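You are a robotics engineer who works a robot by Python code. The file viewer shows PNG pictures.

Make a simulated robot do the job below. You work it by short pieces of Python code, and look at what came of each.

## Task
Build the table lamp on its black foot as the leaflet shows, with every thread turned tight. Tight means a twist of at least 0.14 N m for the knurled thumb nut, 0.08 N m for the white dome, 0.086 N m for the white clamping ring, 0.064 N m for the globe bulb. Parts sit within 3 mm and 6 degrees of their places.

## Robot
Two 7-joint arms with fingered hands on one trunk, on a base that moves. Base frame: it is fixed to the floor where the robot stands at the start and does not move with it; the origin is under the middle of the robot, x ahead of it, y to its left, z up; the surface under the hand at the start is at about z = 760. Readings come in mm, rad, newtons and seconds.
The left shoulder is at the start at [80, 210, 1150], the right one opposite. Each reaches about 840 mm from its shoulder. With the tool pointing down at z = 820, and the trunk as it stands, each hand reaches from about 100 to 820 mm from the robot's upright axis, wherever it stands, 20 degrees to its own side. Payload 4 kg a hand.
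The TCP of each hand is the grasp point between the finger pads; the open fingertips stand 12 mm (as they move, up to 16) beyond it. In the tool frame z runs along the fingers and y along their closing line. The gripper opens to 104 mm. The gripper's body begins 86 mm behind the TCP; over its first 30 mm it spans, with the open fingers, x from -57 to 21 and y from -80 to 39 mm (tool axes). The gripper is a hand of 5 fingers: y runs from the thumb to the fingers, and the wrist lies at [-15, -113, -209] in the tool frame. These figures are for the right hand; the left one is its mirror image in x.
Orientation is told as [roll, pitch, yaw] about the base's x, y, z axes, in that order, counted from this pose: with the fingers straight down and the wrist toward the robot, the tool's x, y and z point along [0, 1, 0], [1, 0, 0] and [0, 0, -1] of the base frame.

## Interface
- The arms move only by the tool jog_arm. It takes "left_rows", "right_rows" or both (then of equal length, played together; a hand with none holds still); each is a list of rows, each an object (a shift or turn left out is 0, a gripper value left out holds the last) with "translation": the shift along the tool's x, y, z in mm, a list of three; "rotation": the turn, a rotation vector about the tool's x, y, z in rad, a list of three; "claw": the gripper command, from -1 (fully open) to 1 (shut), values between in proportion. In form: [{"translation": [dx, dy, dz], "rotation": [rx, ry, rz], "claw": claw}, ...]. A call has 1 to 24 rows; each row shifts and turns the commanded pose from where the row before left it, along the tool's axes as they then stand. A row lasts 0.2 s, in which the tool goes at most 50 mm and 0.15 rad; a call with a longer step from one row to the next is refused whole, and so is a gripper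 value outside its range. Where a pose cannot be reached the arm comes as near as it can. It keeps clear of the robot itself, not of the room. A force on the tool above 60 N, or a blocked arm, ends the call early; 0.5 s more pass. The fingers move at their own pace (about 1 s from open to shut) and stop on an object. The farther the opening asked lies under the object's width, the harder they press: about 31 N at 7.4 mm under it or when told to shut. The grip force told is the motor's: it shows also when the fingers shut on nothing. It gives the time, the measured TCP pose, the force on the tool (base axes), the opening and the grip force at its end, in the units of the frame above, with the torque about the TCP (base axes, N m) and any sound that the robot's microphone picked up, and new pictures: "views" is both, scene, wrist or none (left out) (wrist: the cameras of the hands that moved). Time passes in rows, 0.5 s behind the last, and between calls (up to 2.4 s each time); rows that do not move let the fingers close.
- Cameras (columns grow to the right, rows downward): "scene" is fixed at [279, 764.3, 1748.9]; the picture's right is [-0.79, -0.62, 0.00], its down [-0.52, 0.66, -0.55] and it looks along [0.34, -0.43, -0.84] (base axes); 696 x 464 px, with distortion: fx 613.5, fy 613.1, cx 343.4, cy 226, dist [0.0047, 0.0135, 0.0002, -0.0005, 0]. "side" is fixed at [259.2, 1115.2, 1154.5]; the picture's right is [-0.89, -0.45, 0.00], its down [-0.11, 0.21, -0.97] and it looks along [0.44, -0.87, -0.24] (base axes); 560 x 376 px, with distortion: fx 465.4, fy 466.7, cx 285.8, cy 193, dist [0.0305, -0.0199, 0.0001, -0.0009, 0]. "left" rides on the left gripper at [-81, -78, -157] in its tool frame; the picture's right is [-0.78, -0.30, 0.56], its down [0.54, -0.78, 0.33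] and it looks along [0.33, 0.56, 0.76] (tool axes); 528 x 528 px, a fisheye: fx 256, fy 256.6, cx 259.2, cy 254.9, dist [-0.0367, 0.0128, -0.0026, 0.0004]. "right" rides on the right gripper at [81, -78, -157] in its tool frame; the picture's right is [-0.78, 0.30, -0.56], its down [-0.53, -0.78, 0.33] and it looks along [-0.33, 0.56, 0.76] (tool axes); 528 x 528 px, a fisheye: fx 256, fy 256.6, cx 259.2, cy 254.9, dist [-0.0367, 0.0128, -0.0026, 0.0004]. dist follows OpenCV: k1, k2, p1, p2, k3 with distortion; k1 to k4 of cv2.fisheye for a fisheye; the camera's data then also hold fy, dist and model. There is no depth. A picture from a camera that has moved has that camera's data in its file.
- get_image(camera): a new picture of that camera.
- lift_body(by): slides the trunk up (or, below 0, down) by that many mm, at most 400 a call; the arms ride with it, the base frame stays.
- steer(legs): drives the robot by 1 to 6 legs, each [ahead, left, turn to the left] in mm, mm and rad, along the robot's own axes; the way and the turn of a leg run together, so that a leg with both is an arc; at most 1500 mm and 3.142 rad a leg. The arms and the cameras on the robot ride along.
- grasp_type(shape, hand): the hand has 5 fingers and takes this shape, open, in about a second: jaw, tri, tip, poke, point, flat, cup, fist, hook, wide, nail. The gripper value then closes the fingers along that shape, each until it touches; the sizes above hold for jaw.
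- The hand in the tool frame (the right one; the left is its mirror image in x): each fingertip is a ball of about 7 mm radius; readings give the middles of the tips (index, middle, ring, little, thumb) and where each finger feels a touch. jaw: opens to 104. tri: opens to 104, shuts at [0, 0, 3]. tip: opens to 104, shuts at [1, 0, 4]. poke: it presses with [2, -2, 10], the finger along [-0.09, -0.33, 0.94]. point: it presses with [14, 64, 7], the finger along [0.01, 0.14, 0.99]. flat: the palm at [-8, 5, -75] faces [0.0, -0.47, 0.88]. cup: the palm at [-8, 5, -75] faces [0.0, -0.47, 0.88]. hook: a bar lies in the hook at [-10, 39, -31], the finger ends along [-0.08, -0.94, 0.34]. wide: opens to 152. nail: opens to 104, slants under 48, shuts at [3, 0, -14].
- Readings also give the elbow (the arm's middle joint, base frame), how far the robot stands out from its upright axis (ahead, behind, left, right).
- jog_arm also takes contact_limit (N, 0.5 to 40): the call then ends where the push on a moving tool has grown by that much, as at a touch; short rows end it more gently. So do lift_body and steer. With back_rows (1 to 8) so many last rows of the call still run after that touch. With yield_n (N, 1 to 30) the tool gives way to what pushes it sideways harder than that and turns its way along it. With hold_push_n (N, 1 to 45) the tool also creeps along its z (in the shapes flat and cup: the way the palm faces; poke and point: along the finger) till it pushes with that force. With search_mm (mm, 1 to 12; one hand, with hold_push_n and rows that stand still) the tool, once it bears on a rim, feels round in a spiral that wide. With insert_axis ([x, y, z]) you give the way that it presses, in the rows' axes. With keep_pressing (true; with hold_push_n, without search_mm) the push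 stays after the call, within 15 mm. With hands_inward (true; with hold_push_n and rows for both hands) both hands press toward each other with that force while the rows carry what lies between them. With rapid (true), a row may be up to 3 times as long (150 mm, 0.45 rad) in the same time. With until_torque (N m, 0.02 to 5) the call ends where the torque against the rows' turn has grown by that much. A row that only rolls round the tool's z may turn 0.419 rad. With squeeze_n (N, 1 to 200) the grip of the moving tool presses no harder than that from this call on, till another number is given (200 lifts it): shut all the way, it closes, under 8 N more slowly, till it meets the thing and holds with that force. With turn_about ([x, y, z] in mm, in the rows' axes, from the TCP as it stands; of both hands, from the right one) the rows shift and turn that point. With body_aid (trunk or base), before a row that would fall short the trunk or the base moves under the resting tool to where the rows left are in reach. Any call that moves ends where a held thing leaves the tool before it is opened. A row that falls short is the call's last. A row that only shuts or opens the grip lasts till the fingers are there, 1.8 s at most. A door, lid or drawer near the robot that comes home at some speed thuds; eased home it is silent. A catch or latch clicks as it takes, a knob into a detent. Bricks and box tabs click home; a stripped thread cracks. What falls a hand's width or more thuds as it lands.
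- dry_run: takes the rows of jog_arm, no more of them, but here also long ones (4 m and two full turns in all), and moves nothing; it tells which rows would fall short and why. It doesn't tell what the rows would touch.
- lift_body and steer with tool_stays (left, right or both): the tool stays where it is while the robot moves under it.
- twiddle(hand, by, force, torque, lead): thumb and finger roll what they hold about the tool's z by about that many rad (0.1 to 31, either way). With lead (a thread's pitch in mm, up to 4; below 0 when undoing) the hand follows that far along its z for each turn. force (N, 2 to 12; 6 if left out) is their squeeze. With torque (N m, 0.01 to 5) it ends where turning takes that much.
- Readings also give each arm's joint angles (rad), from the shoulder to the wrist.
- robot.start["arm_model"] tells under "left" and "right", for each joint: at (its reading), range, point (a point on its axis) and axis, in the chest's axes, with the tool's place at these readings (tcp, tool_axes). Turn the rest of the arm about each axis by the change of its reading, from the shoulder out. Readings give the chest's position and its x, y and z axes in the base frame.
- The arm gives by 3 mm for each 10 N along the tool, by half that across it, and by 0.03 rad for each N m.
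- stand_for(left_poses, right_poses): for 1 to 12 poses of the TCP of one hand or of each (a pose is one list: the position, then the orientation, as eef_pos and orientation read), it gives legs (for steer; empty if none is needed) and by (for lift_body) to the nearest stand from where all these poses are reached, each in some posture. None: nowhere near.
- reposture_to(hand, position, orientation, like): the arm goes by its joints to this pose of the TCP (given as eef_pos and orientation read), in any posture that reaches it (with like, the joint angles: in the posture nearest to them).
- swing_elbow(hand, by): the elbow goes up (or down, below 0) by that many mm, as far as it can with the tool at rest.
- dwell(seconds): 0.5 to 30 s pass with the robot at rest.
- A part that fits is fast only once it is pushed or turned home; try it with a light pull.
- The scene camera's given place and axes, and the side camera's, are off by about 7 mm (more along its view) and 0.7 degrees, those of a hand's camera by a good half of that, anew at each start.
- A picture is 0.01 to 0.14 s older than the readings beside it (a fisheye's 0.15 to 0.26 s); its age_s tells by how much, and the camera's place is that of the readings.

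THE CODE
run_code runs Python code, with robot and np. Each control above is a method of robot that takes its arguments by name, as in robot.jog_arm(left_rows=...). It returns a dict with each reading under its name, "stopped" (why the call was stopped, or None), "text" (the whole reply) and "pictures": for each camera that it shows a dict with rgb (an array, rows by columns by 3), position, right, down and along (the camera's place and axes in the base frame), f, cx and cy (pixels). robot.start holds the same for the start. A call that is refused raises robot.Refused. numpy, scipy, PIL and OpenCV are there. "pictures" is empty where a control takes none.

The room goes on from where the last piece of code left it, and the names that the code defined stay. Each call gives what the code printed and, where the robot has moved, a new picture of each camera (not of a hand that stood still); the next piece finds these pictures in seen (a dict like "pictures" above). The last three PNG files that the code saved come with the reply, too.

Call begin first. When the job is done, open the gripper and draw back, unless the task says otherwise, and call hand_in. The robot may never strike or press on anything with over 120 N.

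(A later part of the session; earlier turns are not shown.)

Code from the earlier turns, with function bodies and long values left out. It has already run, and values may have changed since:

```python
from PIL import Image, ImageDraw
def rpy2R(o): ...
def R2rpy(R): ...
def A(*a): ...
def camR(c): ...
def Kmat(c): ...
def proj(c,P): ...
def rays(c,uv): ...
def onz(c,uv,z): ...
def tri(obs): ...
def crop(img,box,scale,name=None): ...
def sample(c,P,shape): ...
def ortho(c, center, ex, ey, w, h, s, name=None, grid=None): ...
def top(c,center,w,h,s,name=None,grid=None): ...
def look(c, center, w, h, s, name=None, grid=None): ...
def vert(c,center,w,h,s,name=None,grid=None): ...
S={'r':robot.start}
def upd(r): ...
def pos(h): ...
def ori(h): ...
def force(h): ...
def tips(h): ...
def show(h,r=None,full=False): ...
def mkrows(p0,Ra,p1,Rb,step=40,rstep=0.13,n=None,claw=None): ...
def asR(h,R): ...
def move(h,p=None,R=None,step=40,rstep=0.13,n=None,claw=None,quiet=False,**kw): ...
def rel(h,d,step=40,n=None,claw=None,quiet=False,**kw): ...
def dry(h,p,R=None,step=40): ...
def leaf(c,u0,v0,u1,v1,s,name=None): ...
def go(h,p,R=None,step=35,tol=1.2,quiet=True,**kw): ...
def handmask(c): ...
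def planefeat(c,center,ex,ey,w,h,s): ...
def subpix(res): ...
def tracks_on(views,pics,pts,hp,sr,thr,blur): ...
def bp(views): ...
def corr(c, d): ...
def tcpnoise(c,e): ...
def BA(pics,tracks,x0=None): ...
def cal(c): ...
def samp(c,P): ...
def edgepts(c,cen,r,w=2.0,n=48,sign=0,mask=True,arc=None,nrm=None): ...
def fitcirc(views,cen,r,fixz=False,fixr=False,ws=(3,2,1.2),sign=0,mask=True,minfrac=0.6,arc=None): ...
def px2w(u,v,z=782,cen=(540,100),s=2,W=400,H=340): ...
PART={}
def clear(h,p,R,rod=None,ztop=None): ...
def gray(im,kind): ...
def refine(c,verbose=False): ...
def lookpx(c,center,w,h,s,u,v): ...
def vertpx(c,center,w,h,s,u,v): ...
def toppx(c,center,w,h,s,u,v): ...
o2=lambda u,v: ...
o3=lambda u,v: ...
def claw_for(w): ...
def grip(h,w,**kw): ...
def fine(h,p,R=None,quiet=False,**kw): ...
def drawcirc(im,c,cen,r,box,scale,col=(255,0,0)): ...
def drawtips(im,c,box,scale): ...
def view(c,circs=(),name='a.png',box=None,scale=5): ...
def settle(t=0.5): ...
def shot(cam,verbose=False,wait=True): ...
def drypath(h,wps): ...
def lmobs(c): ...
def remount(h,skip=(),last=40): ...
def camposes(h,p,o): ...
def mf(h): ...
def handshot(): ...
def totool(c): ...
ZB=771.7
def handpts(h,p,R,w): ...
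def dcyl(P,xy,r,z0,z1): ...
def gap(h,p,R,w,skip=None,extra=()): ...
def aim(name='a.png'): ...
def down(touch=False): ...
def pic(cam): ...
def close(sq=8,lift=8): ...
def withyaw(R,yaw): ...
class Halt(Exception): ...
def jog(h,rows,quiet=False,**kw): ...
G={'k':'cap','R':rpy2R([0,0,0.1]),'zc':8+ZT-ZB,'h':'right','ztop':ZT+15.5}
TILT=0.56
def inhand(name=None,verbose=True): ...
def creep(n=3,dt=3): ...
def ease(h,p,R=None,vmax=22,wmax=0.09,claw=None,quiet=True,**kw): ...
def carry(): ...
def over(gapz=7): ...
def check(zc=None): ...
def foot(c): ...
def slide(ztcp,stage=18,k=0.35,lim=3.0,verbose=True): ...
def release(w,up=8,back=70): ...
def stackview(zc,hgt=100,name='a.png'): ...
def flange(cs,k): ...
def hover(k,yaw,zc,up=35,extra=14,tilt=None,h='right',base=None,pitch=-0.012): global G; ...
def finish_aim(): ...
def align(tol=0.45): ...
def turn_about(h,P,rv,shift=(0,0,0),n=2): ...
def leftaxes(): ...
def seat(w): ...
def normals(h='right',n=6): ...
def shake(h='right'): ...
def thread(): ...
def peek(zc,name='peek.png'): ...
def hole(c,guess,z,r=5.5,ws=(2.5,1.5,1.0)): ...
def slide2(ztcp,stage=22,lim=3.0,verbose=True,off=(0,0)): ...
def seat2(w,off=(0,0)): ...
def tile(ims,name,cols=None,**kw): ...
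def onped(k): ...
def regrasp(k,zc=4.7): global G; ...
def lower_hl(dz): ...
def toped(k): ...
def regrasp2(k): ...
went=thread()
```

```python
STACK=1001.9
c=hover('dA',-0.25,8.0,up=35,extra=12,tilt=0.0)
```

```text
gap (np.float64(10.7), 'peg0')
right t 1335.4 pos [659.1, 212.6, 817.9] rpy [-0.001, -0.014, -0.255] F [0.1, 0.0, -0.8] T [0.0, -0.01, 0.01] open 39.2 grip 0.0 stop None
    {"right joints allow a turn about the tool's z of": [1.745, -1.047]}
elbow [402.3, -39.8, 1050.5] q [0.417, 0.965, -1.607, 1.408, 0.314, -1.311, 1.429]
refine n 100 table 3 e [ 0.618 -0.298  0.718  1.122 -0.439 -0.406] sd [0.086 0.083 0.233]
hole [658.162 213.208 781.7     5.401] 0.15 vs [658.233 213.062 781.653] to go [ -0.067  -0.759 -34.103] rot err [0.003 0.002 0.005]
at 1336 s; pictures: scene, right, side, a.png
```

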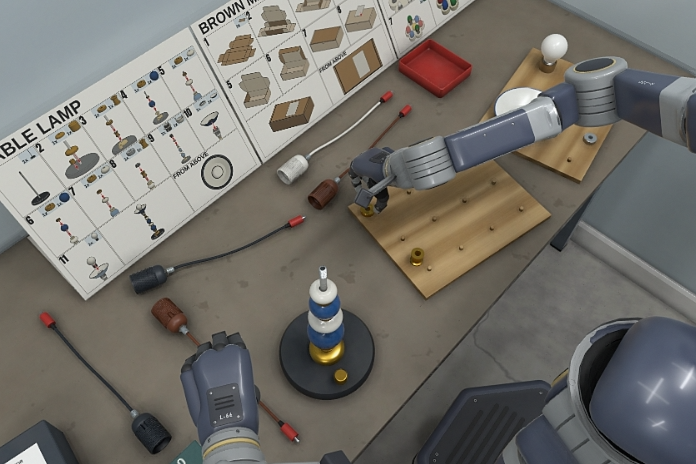

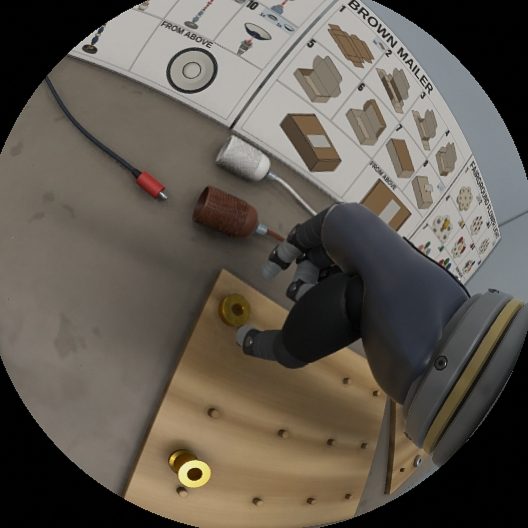

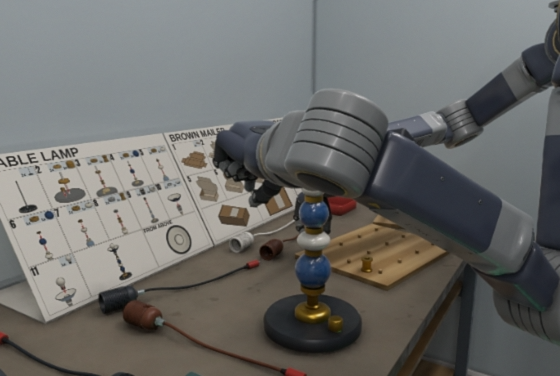

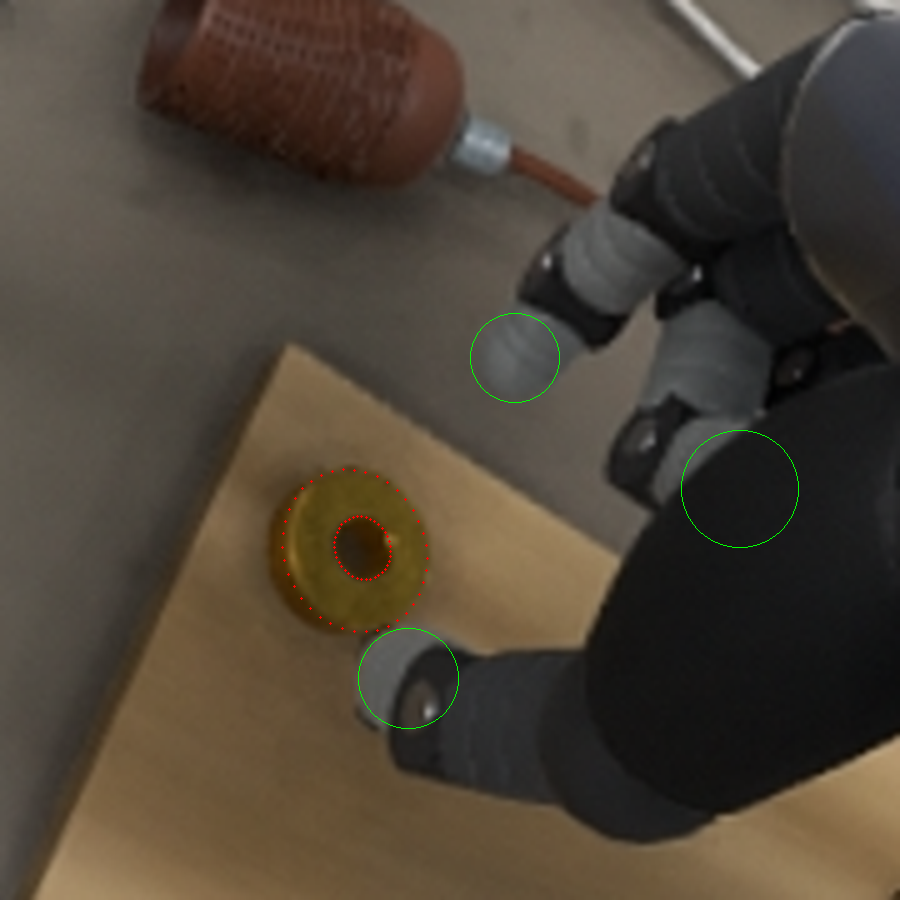

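```python
c=down(touch=True); close(sq=6,lift=5); ims=creep(2,1.5)
```

```text
refine n 100 table 3 e [-1.604 -0.537  1.278 -0.073  1.682 -0.198] sd [0.111 0.082 0.223]
hole [657.862 213.236 781.7     4.907] 0.19 vs [658.233 213.062 781.653] to go [-1.111 -0.153 -6.294] rot err [0.003 0.002 0.005]
right t 1341.7 pos [659.0, 211.9, 785.8] rpy [-0.001, -0.014, -0.255] F [0.9, -0.2, 0.3] T [0.0, 0.0, -0.03] open 39.3 grip 0.1 stop stopped in row 8 (right hand): the force on the tool changed by as much as was asked; the commanded pose now lies on the row's line, as far along as the tool got
    {"right joints allow a turn about the tool's z of": [1.571, -1.047], 'stopped in row 8 (right hand)': "the force on the tool changed by as much as was asked; the commanded pose now lies on the row's line, as far along as the tool got"}
touch [659.  211.9 785.8] [0.5  0.16 0.44]
refine n 101 table 3 e [-0.331 -0.618  0.442 -2.281  1.836  0.877] sd [0.095 0.081 0.216]
hole [657.634 212.96  781.7     5.194] 0.11 vs [658.233 213.062 781.653] to go [ 0.46  -0.237 -2.413] rot err [0.003 0.001 0.005]
right t 1344.3 pos [658.9, 211.9, 785.8] rpy [-0.001, -0.014, -0.255] F [-0.7, -0.4, -0.5] T [0.01, -0.03, -0.02] open 22.7 grip 5.9 stop None
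    {'left_mean force': [-0.17, 0.32, 0.04], 'right_mean force': [0.1, 0.02, 0.3], 'right_touch': [[0.0, 14.3, 3.3], None, None, None, [0.4, -13.9, 3.9]], "right joints allow a turn about the tool's z of": [1.571, -1.047]}
closed: hole local [-0.314  0.574  3.641] [657.623 212.774 781.7     5.062] [-0.15  0.12  0.08] 6.3
lifted [658.6 211.9 790.4] [-0.19 -0.26 -0.22] 22.5 5.4 [[0.3, 14.6, 4.1], None, None, None, [1.1, -14.3, 4.3]]
t 1347.4 in hand [-0.805  1.116  3.65 ] r 5.97 e 0.11 world [658.444 211.957 786.799] tp [657.519 213.038 790.432] open 22.5 5.5
    [0.11, 0.07, -0.3] [[0.3, 14.5, 3.6], None, None, None, [-0.3, -13.8, 3.6]]
t 1349.4 in hand [-0.952  1.149  3.651] r 5.93 e 0.1 world [658.468 211.804 786.817] tp [657.548 213.036 790.45 ] open 22.5 5.9
    [-0.11, -0.07, -0.16] [[0.5, 14.0, 4.1], None, None, None, [-1.0, -13.8, 3.8]]
t 1351.4 in hand [-0.939  1.171  3.651] r 5.95 e 0.14 world [658.486 211.814 786.841] tp [657.542 213.039 790.473] open 22.5 6.4
at 1351 s; pictures: scene, right, side, a.png
```

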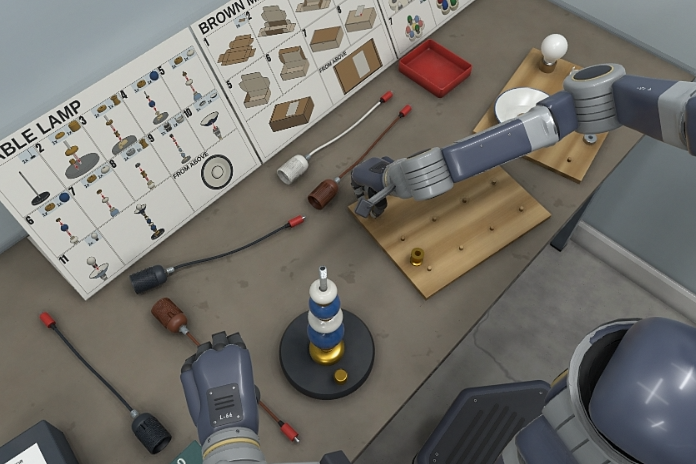

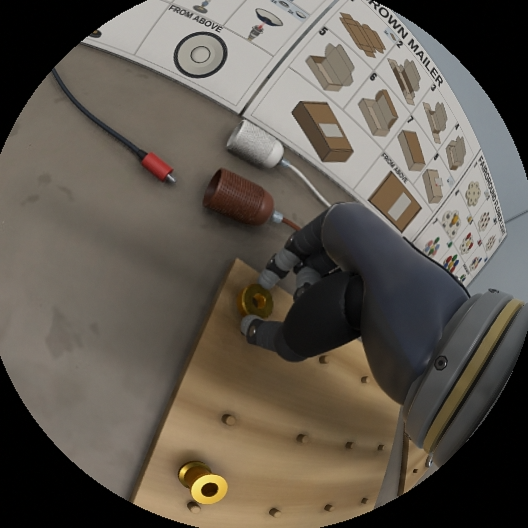

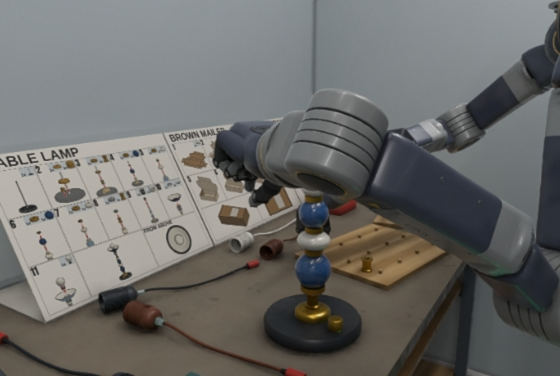

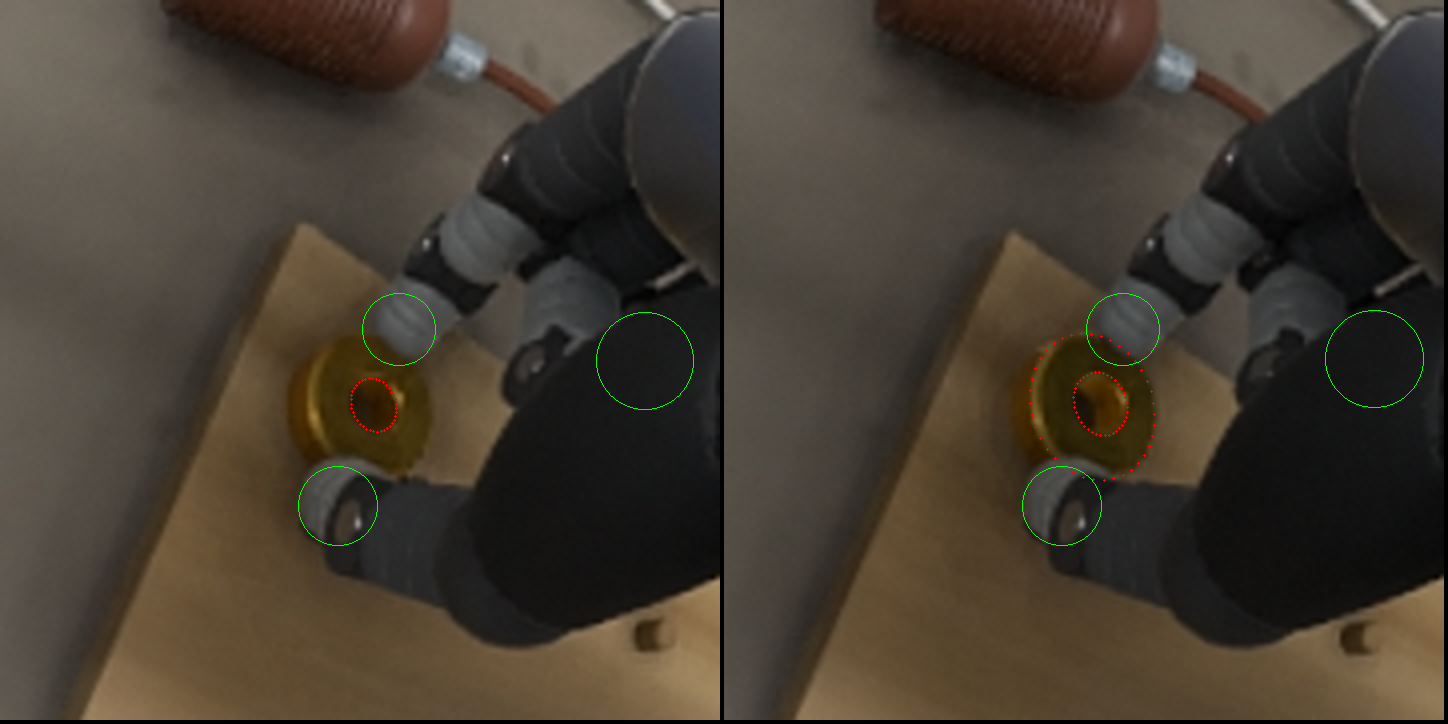

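```python
ZP=797.3; toped('dA'); ZP=796.6
```

```text
t 1357.7 in hand [-0.903  0.932  3.645] r 6.12 e 0.11 world [584.934 230.389 815.069] tp [583.67  230.781 818.705] open 22.5 5.6
spool [523.081 242.922 797.3     5.526] 0.0981242739686059
t 1360.2 in hand [-0.38  -0.302  3.634] r 5.37 e 0.29 world [522.127 242.175 814.415] tp [522.201 242.639 818.05 ] open 21.8 5.9
t 1361.6 in hand [-0.289  0.468  3.64 ] r 4.96 e 0.17 world [525.298 242.808 808.886] tp [524.718 242.852 812.522] open 21.8 6.2
last [-1.398 -0.358 -1.586]
t 1363.4 in hand [-1.054  1.304  3.649] r 4.57 e 0.34 world [525.967 242.436 807.159] tp [524.302 242.799 810.795] open 22.5 6.7
[0.   0.27 0.49]
at 1364 s; pictures: scene, right, side, a.png
```

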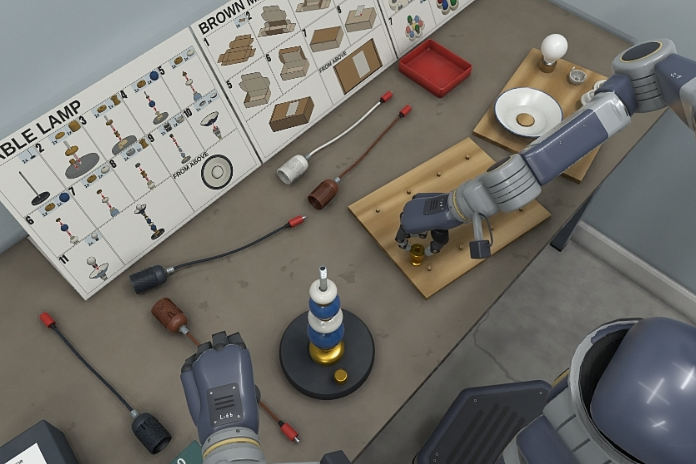

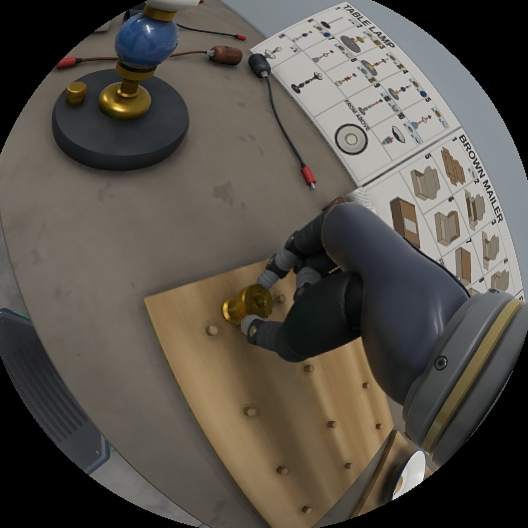

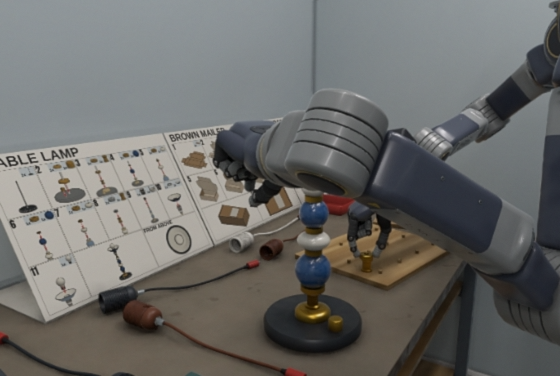

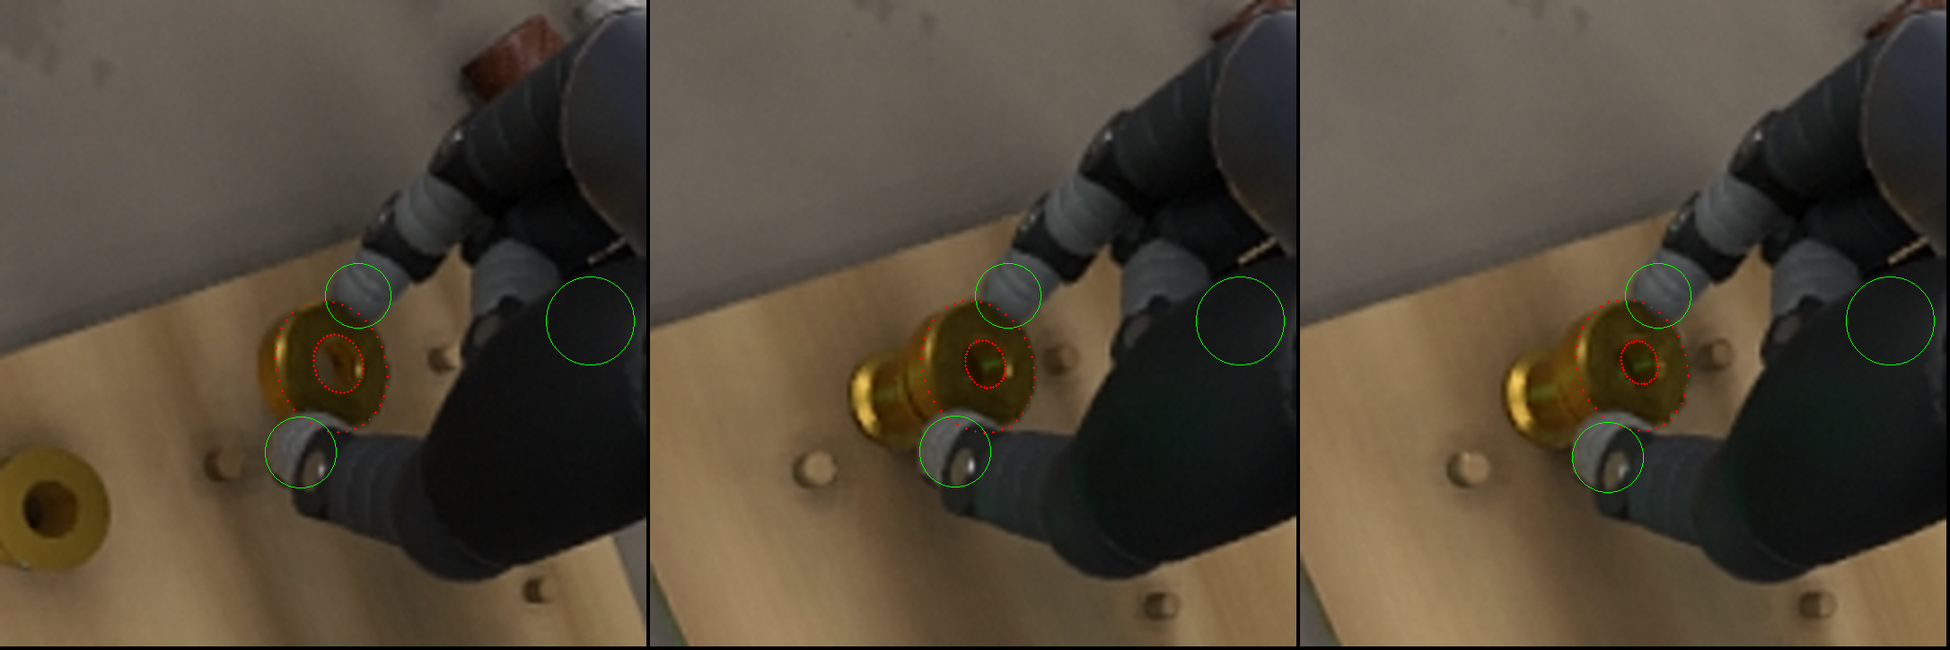

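```python
PART['sp1'][:2]=(524.8,242.8); regrasp2('dA'); PART['sp1'][:2]=(523.3,242.7)
```

```text
gap (np.float64(7.1), 'sp1')
right t 1369.8 pos [525.1, 240.9, 819.2] rpy [0.563, -0.011, 0.35] F [0.3, 0.0, 0.6] T [-0.01, -0.01, 0.0] open 40.0 grip 0.1 stop None
    {"right joints allow a turn about the tool's z of": [2.793, -5.76]}
elbow [319.9, -160.9, 1095.8] q [1.0, 1.105, -2.129, 1.731, 0.874, -0.326, 0.915]
refine n 83 table 6 e [-0.726  0.449  0.757 -0.339 -2.653  1.016] sd [0.158 0.249 0.328]
hole [525.445 243.37  806.6     5.628] 0.11 vs [524.8 242.8 806.6] to go [  0.924  -0.112 -13.923] rot err [-0.002  0.001  0.001]
refine n 75 table 5 e [ 0.886  1.366  0.662  0.83  -1.914 -1.136] sd [0.162 0.25  0.317]
hole [525.463 243.035 806.6     5.621] 0.1 vs [524.8 242.8 806.6] to go [ 0.458  0.149 -1.777] rot err [-0.002 -0.     0.   ]
refine n 74 table 5 e [ 0.401  0.22   0.263 -1.389 -3.04  -0.806] sd [0.156 0.243 0.322]
hole [525.597 243.275 806.6     5.675] 0.09 vs [524.8 242.8 806.6] to go [0.518 0.191 1.097] rot err [-0.002 -0.     0.001]
right t 1374.8 pos [526.0, 241.5, 803.2] rpy [0.562, -0.013, 0.349] F [-0.1, -0.3, -0.3] T [0.02, 0.0, 0.01] open 21.6 grip 8.1 stop None
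    {'left_mean force': [0.02, -0.17, -0.19], 'right_mean force': [-0.09, -0.06, -0.06], 'right_touch': [[0.4, 12.2, 4.0], None, None, None, [0.9, -15.7, 3.3]], "right joints allow a turn about the tool's z of": [2.793, -5.76]}
closed: hole local [ 3.229 -0.879 -1.683] [524.229 243.058 806.6     5.733] [-0.39 -0.29  0.16] 7.5
lifted [526.1 241.6 808.4] [ 0.09  0.25 -0.5 ] 21.6 8.2 [[-0.1, 11.9, 4.7], None, None, None, [1.8, -16.2, 3.1]]
t 1377.9 in hand [ 3.189 -0.817 -1.708] r 5.75 e 0.09 world [524.401 243.472 812.738] tp [525.819 242.084 809.604] open 20.2 8.0
touch [[-0.3, 11.9, 3.9], [1.0, -15.1, 3.0]] tips [[-0.3, 17.4, 4.2], [1.5, -22.1, 2.8]] contact minus centre, height [ 0.19 -0.36]
    [0.02, 0.03, -0.48] [[0.5, 12.1, 3.9], None, None, None, [-0.9, -16.1, 3.5]]
t 1383.8 in hand [ 2.771 -1.101 -1.975] r 5.64 e 0.1 world [523.966 242.538 813.665] tp [525.481 241.715 810.532] open 20.8 8.6
at 1384 s; pictures: scene, right, side, a.png
```

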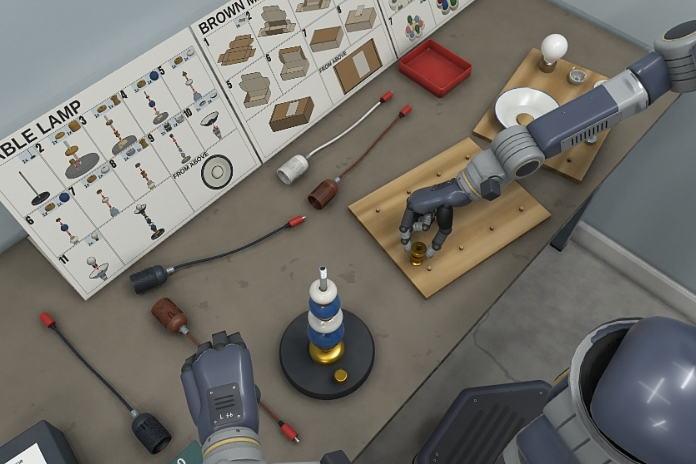

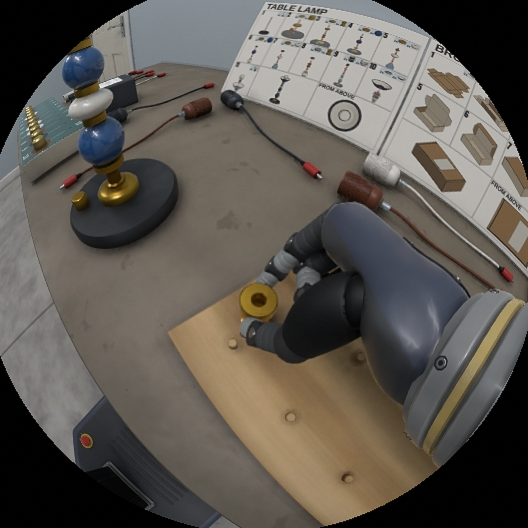

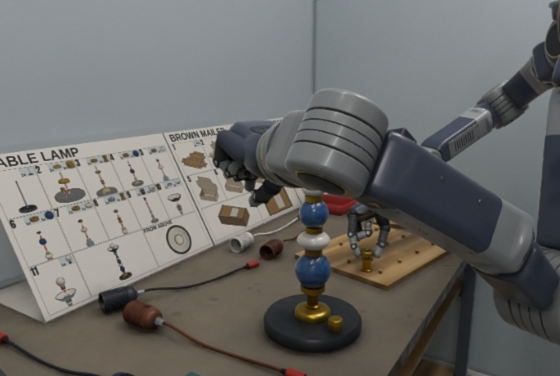

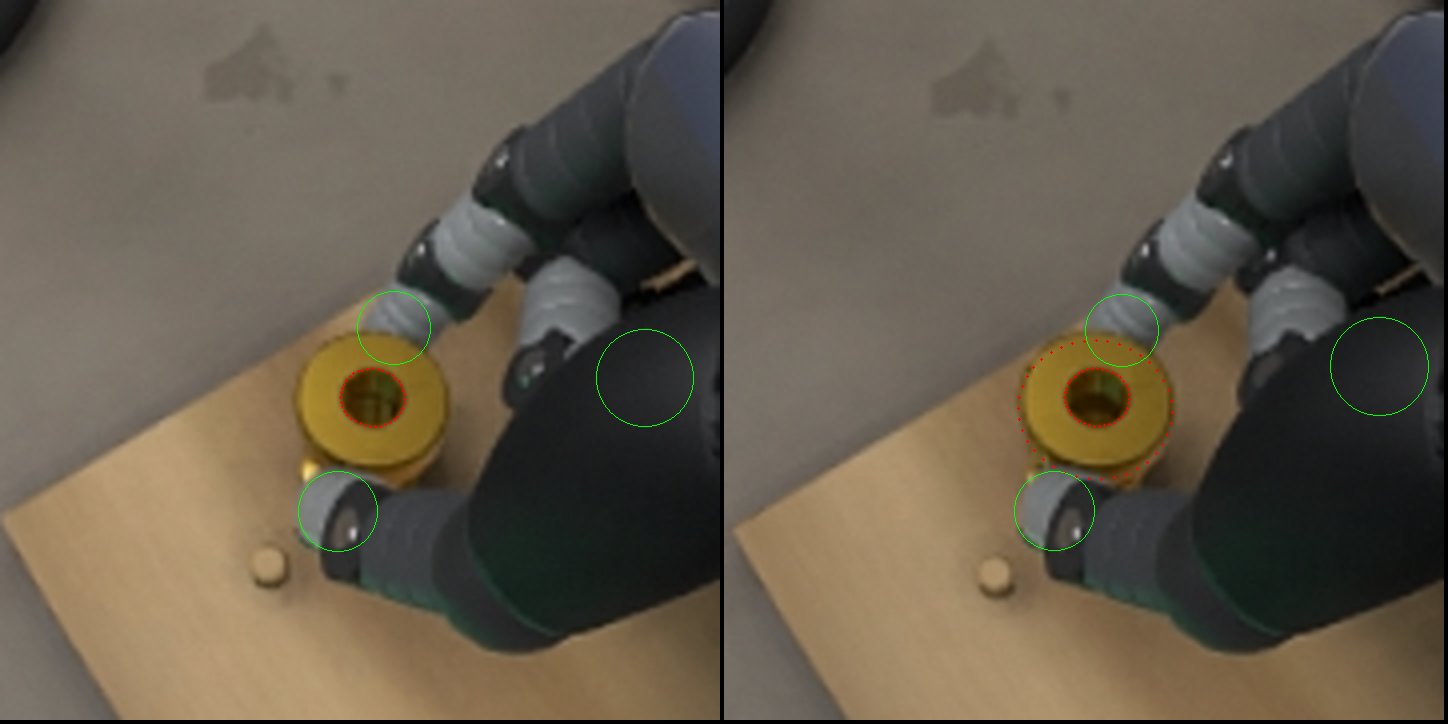

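```python
ims=creep(1,2); carry(); d=over(6); align()
```

```text
[-0.04, 0.12, 0.06] [[0.3, 11.9, 3.8], None, None, None, [-0.2, -15.9, 2.6]]
t 1386.3 in hand [ 2.774 -1.084 -1.973] r 5.63 e 0.09 world [524.07  242.541 813.522] tp [525.571 241.708 810.39 ] open 20.8 7.8
t 1391.2 in hand [ 3.18  -0.648 -1.71 ] r 5.84 e 0.1 world [588.974 349.447 892.486] tp [590.369 348.126 889.361] open 20.5 8.1
t 1396.2 in hand [ 3.301 -0.731 -1.636] r 5.66 e 0.1 world [ 568.526  391.318 1113.119] tp [ 570.047  389.931 1109.977] open 21.0 7.6
[445.6, -64.7, 1249.2]
right t 1400.9 pos [541.9, 479.0, 1070.2] rpy [0.562, -0.003, 0.451] F [0.3, -0.7, 0.4] T [0.04, 0.02, -0.01] open 20.5 grip 7.9 stop None
    {'right_touch': [[0.4, 11.9, 4.5], None, None, None, [0.0, -14.7, 2.9]], "right joints allow a turn about the tool's z of": [2.269, -2.443]}
[479.4, 14.7, 1244.8]
t 1401.4 in hand [ 3.017 -0.817 -1.817] r 5.74 e 0.1 world [ 540.662  480.045 1073.44 ] tp [ 542.092  478.974 1070.298] open 20.5 8.4
rod - bore [ -1.062  -1.045 -16.94 ]
grid centre z 1065
foot [539.879 479.52  778.5    79.758] d [-0.997 -0.935]
t 1402.7 in hand [ 3.347 -0.696 -1.608] r 5.74 e 0.15 world [ 539.321  478.854 1072.725] tp [ 540.814  477.379 1069.583] open 20.8 8.2
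rod - bore [  0.279   0.146 -16.225]
grid centre z 1065
foot [539.985 479.376 778.5    79.814] d [0.397 0.184]
at 1403 s; pictures: scene, right, side, b.png, a.png
```

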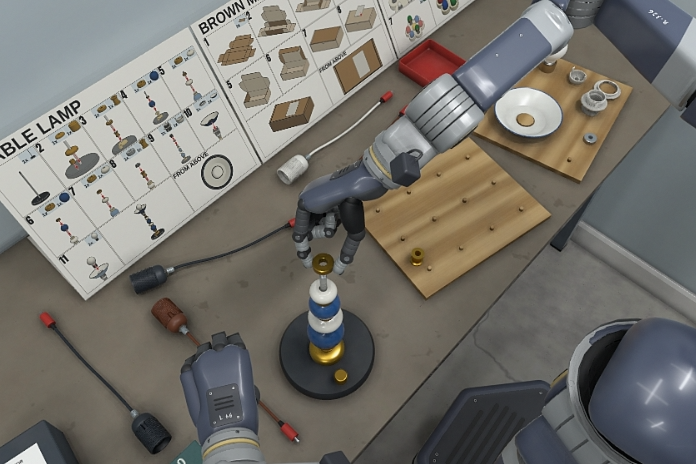

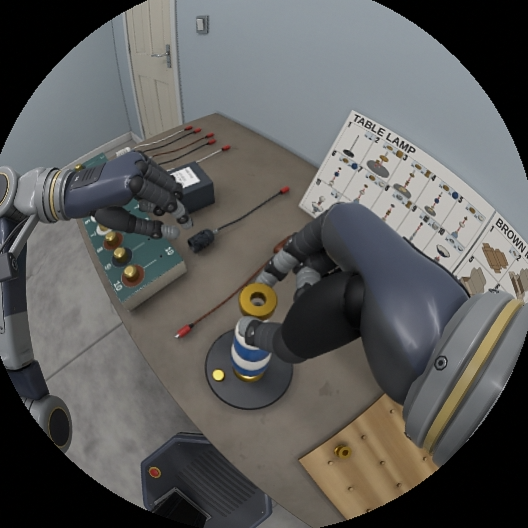

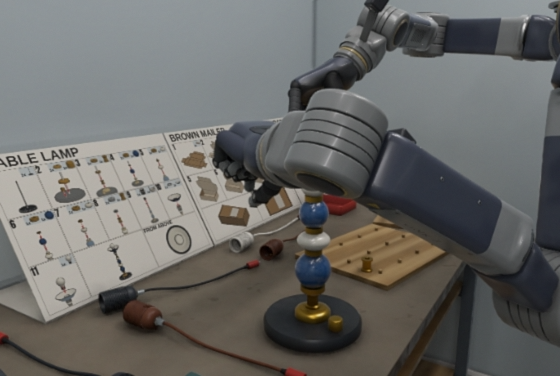

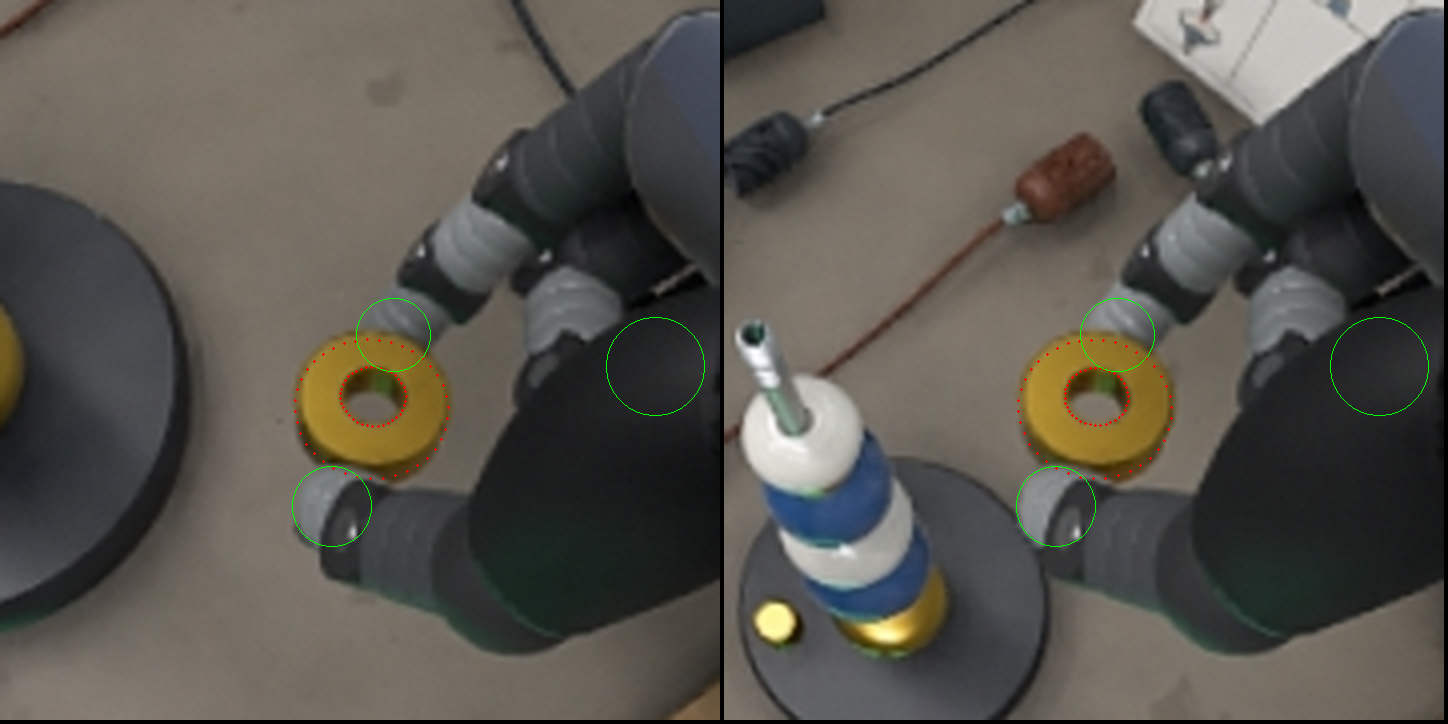

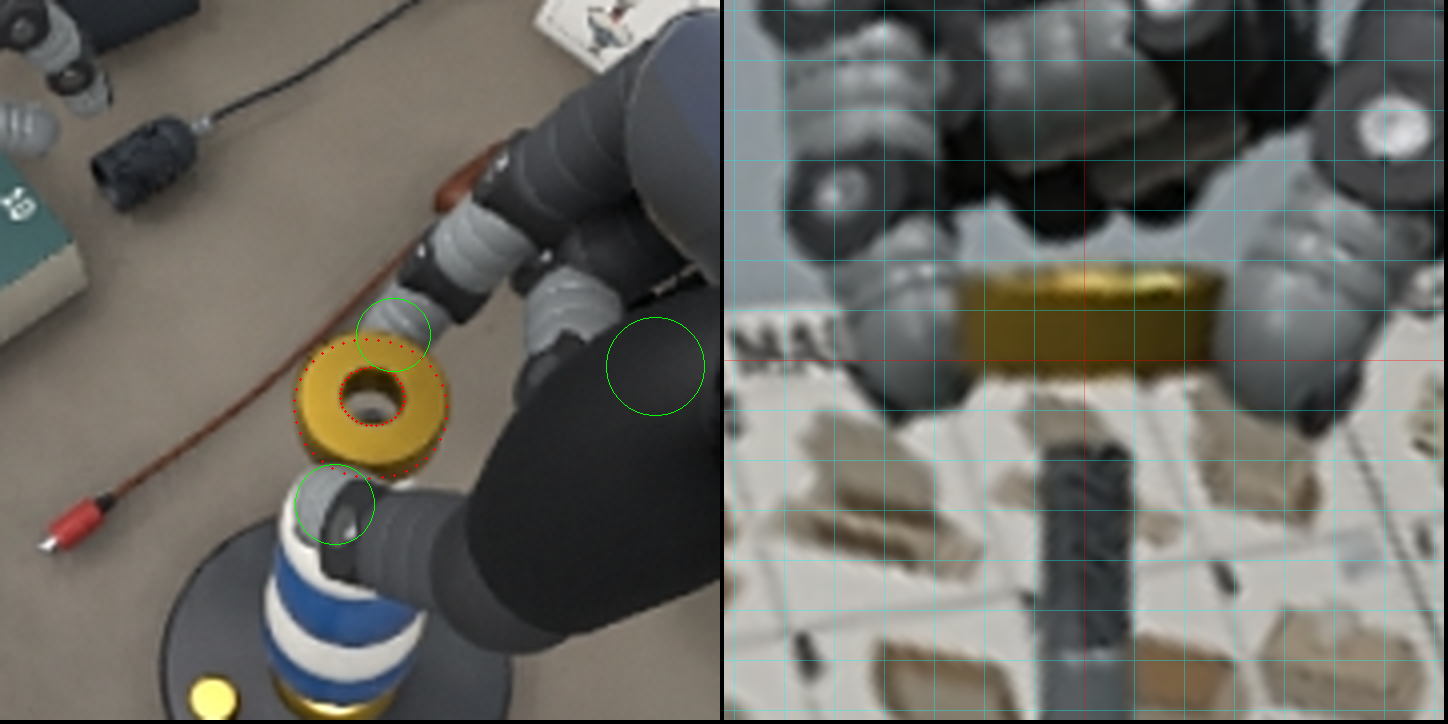

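```python
went=thread()
G['cl']=G['loc']+G['c']['tR'].T@A(0,0,-5); print(G['cl'])
if went>9: ok=seat2(46,off=(0.2,0.1))
else: peek(1055)
```

```text
right t 1405.7 pos [540.6, 478.9, 1061.8] rpy [0.562, -0.003, 0.45] F [1.2, 0.3, 1.9] T [0.02, -0.03, 0.05] open 20.8 grip 8.0 stop stopped in row 13 (right hand): the force on the tool changed by as much as was asked; the commanded pose now lies on the row's line, as far along as the tool got
    {'right_touch': [[-0.2, 11.8, 3.7], None, None, None, [1.2, -16.3, 2.4]], "right joints allow a turn about the tool's z of": [2.269, -0.524], 'stopped in row 13 (right hand)': "the force on the tool changed by as much as was asked; the commanded pose now lies on the row's line, as far along as the tool got"}
in by 2.3 [1.08 0.58 0.73]
in by 12.1 [-0.03  0.01 -0.14]
[ 0.683 -0.717  2.623]
[ 541.38   477.434 1051.066] err [-0.086  0.192] -> 1029.8 [ 0.87 -0.74  0.23]   21.1 7.4
[ 541.327  478.806 1029.608] err [-0.034 -1.18 ] -> 1012.4 [ 0.44  0.05 -0.38]   21.1 8.1
right t 1418.7 pos [541.3, 478.2, 1008.9] rpy [0.562, -0.004, 0.45] F [1.4, 1.3, 0.6] T [0.0, -0.03, 0.02] open 21.3 grip 8.3 stop stopped in row 9 (right hand): the force on the tool changed by as much as was asked; the commanded pose now lies on the row's line, as far along as the tool got
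    {'right_touch': [[0.1, 11.9, 4.4], None, None, None, [0.3, -15.1, 2.6]], "right joints allow a turn about the tool's z of": [2.443, -0.349], 'stopped in row 9 (right hand)': "the force on the tool changed by as much as was asked; the commanded pose now lies on the row's line, as far along as the tool got"}
seat 1008.7586849517767 [ 541.456  477.338 1007.592] [0.36 0.27 0.91]
right t 1421.3 pos [540.3, 477.7, 1006.9] rpy [0.562, -0.003, 0.451] F [-0.1, -0.5, -1.3] T [0.0, 0.01, 0.01] open 46.2 grip 0.0 stop None
    {'left_mean force': [0.0, -0.14, -0.08], 'right_mean force': [0.05, -0.1, 0.36], "right joints allow a turn about the tool's z of": [2.443, -0.349]}
at 1426 s; pictures: scene, right, side, a.png
```

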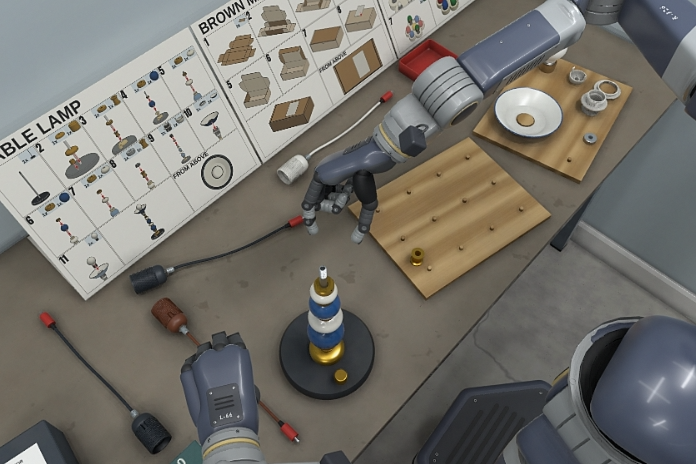

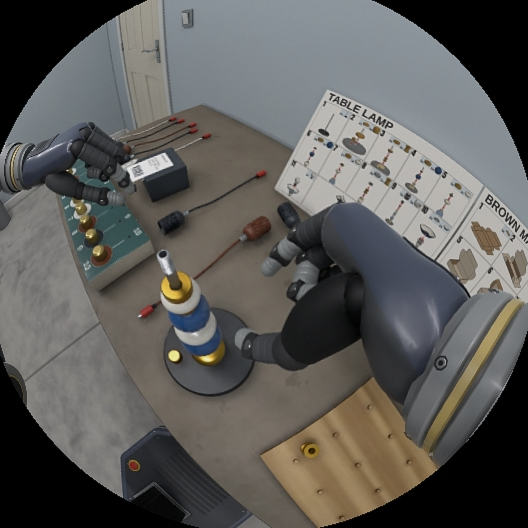

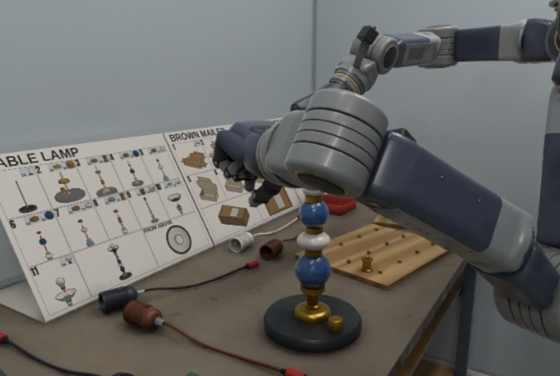

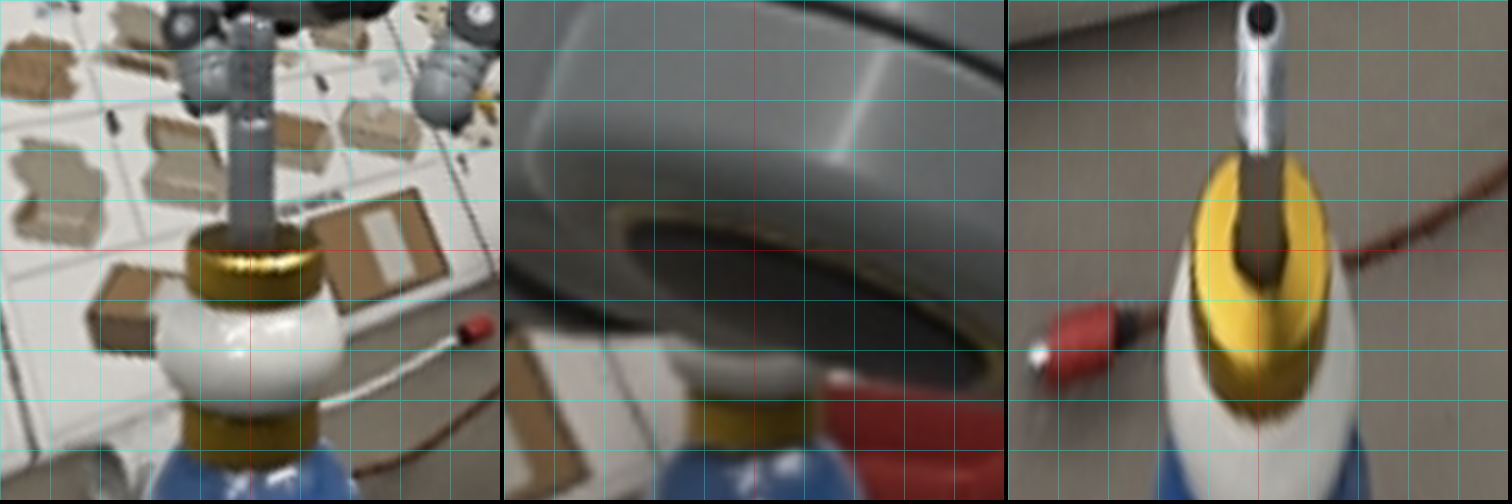

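```python
STACK=1011.7
r=upd(robot.swing_elbow(hand='right',by=-100))
PART['sp1']=A(523.3,242.7,797.7,5.5)
print([(y,float(gap('right',A(*PART['sp1'][:2],788),rpy2R([TILT,-0.012,y]),38,'sp1')[0])) for y in (-0.3,0,0.2,0.45,0.7,0.9)])
```

```text
[(-0.3, 1.1), (0, -3.1), (0.2, -3.1), (0.45, 0.4), (0.7, 6.1), (0.9, 11.0)]
at 1428 s; pictures: scene, side
```

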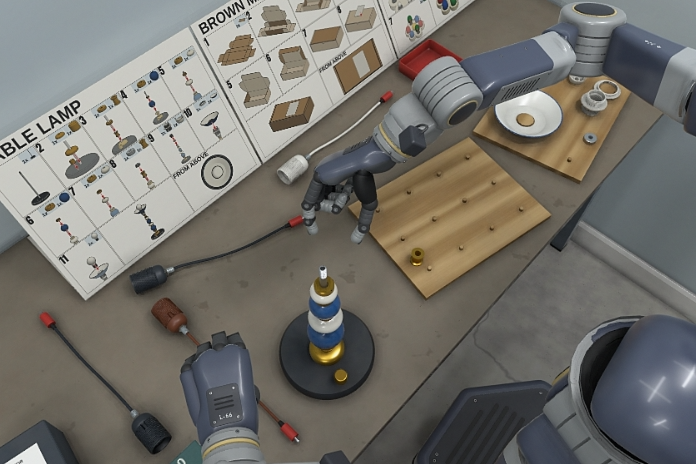

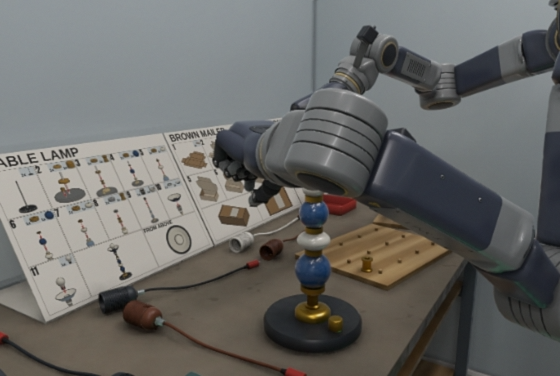

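```python
c=hover('sp1',0.8,13.5,up=35,extra=13); i1=Image.open('a.png').copy(); c=down(); finish_aim(); tile([i1,Image.open('a.png')],'a.png'); print(mf('right'),S['r'].get('right_touch'))
```

```text
gap (np.float64(10.1), 'peg2')
right t 1431.6 pos [523.7, 241.3, 822.3] rpy [0.556, -0.007, 0.801] F [-0.6, -0.5, 0.3] T [0.03, -0.01, -0.01] open 39.7 grip 0.1 stop None
    {"right joints allow a turn about the tool's z of": [3.491, -2.094]}
elbow [297.8, -116.9, 1024.8] q [0.958, 0.84, -1.702, 1.484, 1.564, -0.888, -0.286]
refine n 50 table 4 e [-0.302  0.172 -0.321 -0.346 -0.824 -1.207] sd [0.286 0.334 0.41 ]
hole [523.24  243.305 797.7     5.721] 0.1 vs [523.3 242.7 797.7] to go [  0.891   0.297 -34.331] rot err [0.007 0.001 0.   ]
refine n 41 table 4 e [-0.073  0.249 -0.531 -0.69  -1.28   1.501] sd [0.298 0.341 0.408]
hole [523.456 243.249 797.7     5.722] 0.09 vs [523.3 242.7 797.7] to go [-0.078 -0.809 -4.201] rot err [0.007 0.    0.   ]
right t 1436.3 pos [524.2, 242.5, 786.3] rpy [0.555, -0.007, 0.801] F [-0.1, -0.2, 0.4] T [-0.03, -0.02, 0.0] open 39.7 grip 0.3 stop None
    {"right joints allow a turn about the tool's z of": [3.491, -1.745]}
refine n 39 table 4 e [ 0.018 -0.04   0.754 -0.317 -1.414 -2.294] sd [0.307 0.343 0.407]
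hole [523.342 243.084 797.7     5.683] 0.1 vs [523.3 242.7 797.7] to go [ 0.591 -1.122  0.308] rot err [0.007 0.001 0.   ]
refine n 40 table 4 e [ 1.184  0.685  0.292  0.004 -0.428 -0.933] sd [0.311 0.344 0.407]
hole [523.196 243.168 797.7     5.679] 0.09 vs [523.3 242.7 797.7] to go [-0.094  0.105 -0.437] rot err [0.007 0.001 0.   ]
[-0.15 -0.2   0.26] None
at 1438 s; pictures: scene, right, side, a.png
```

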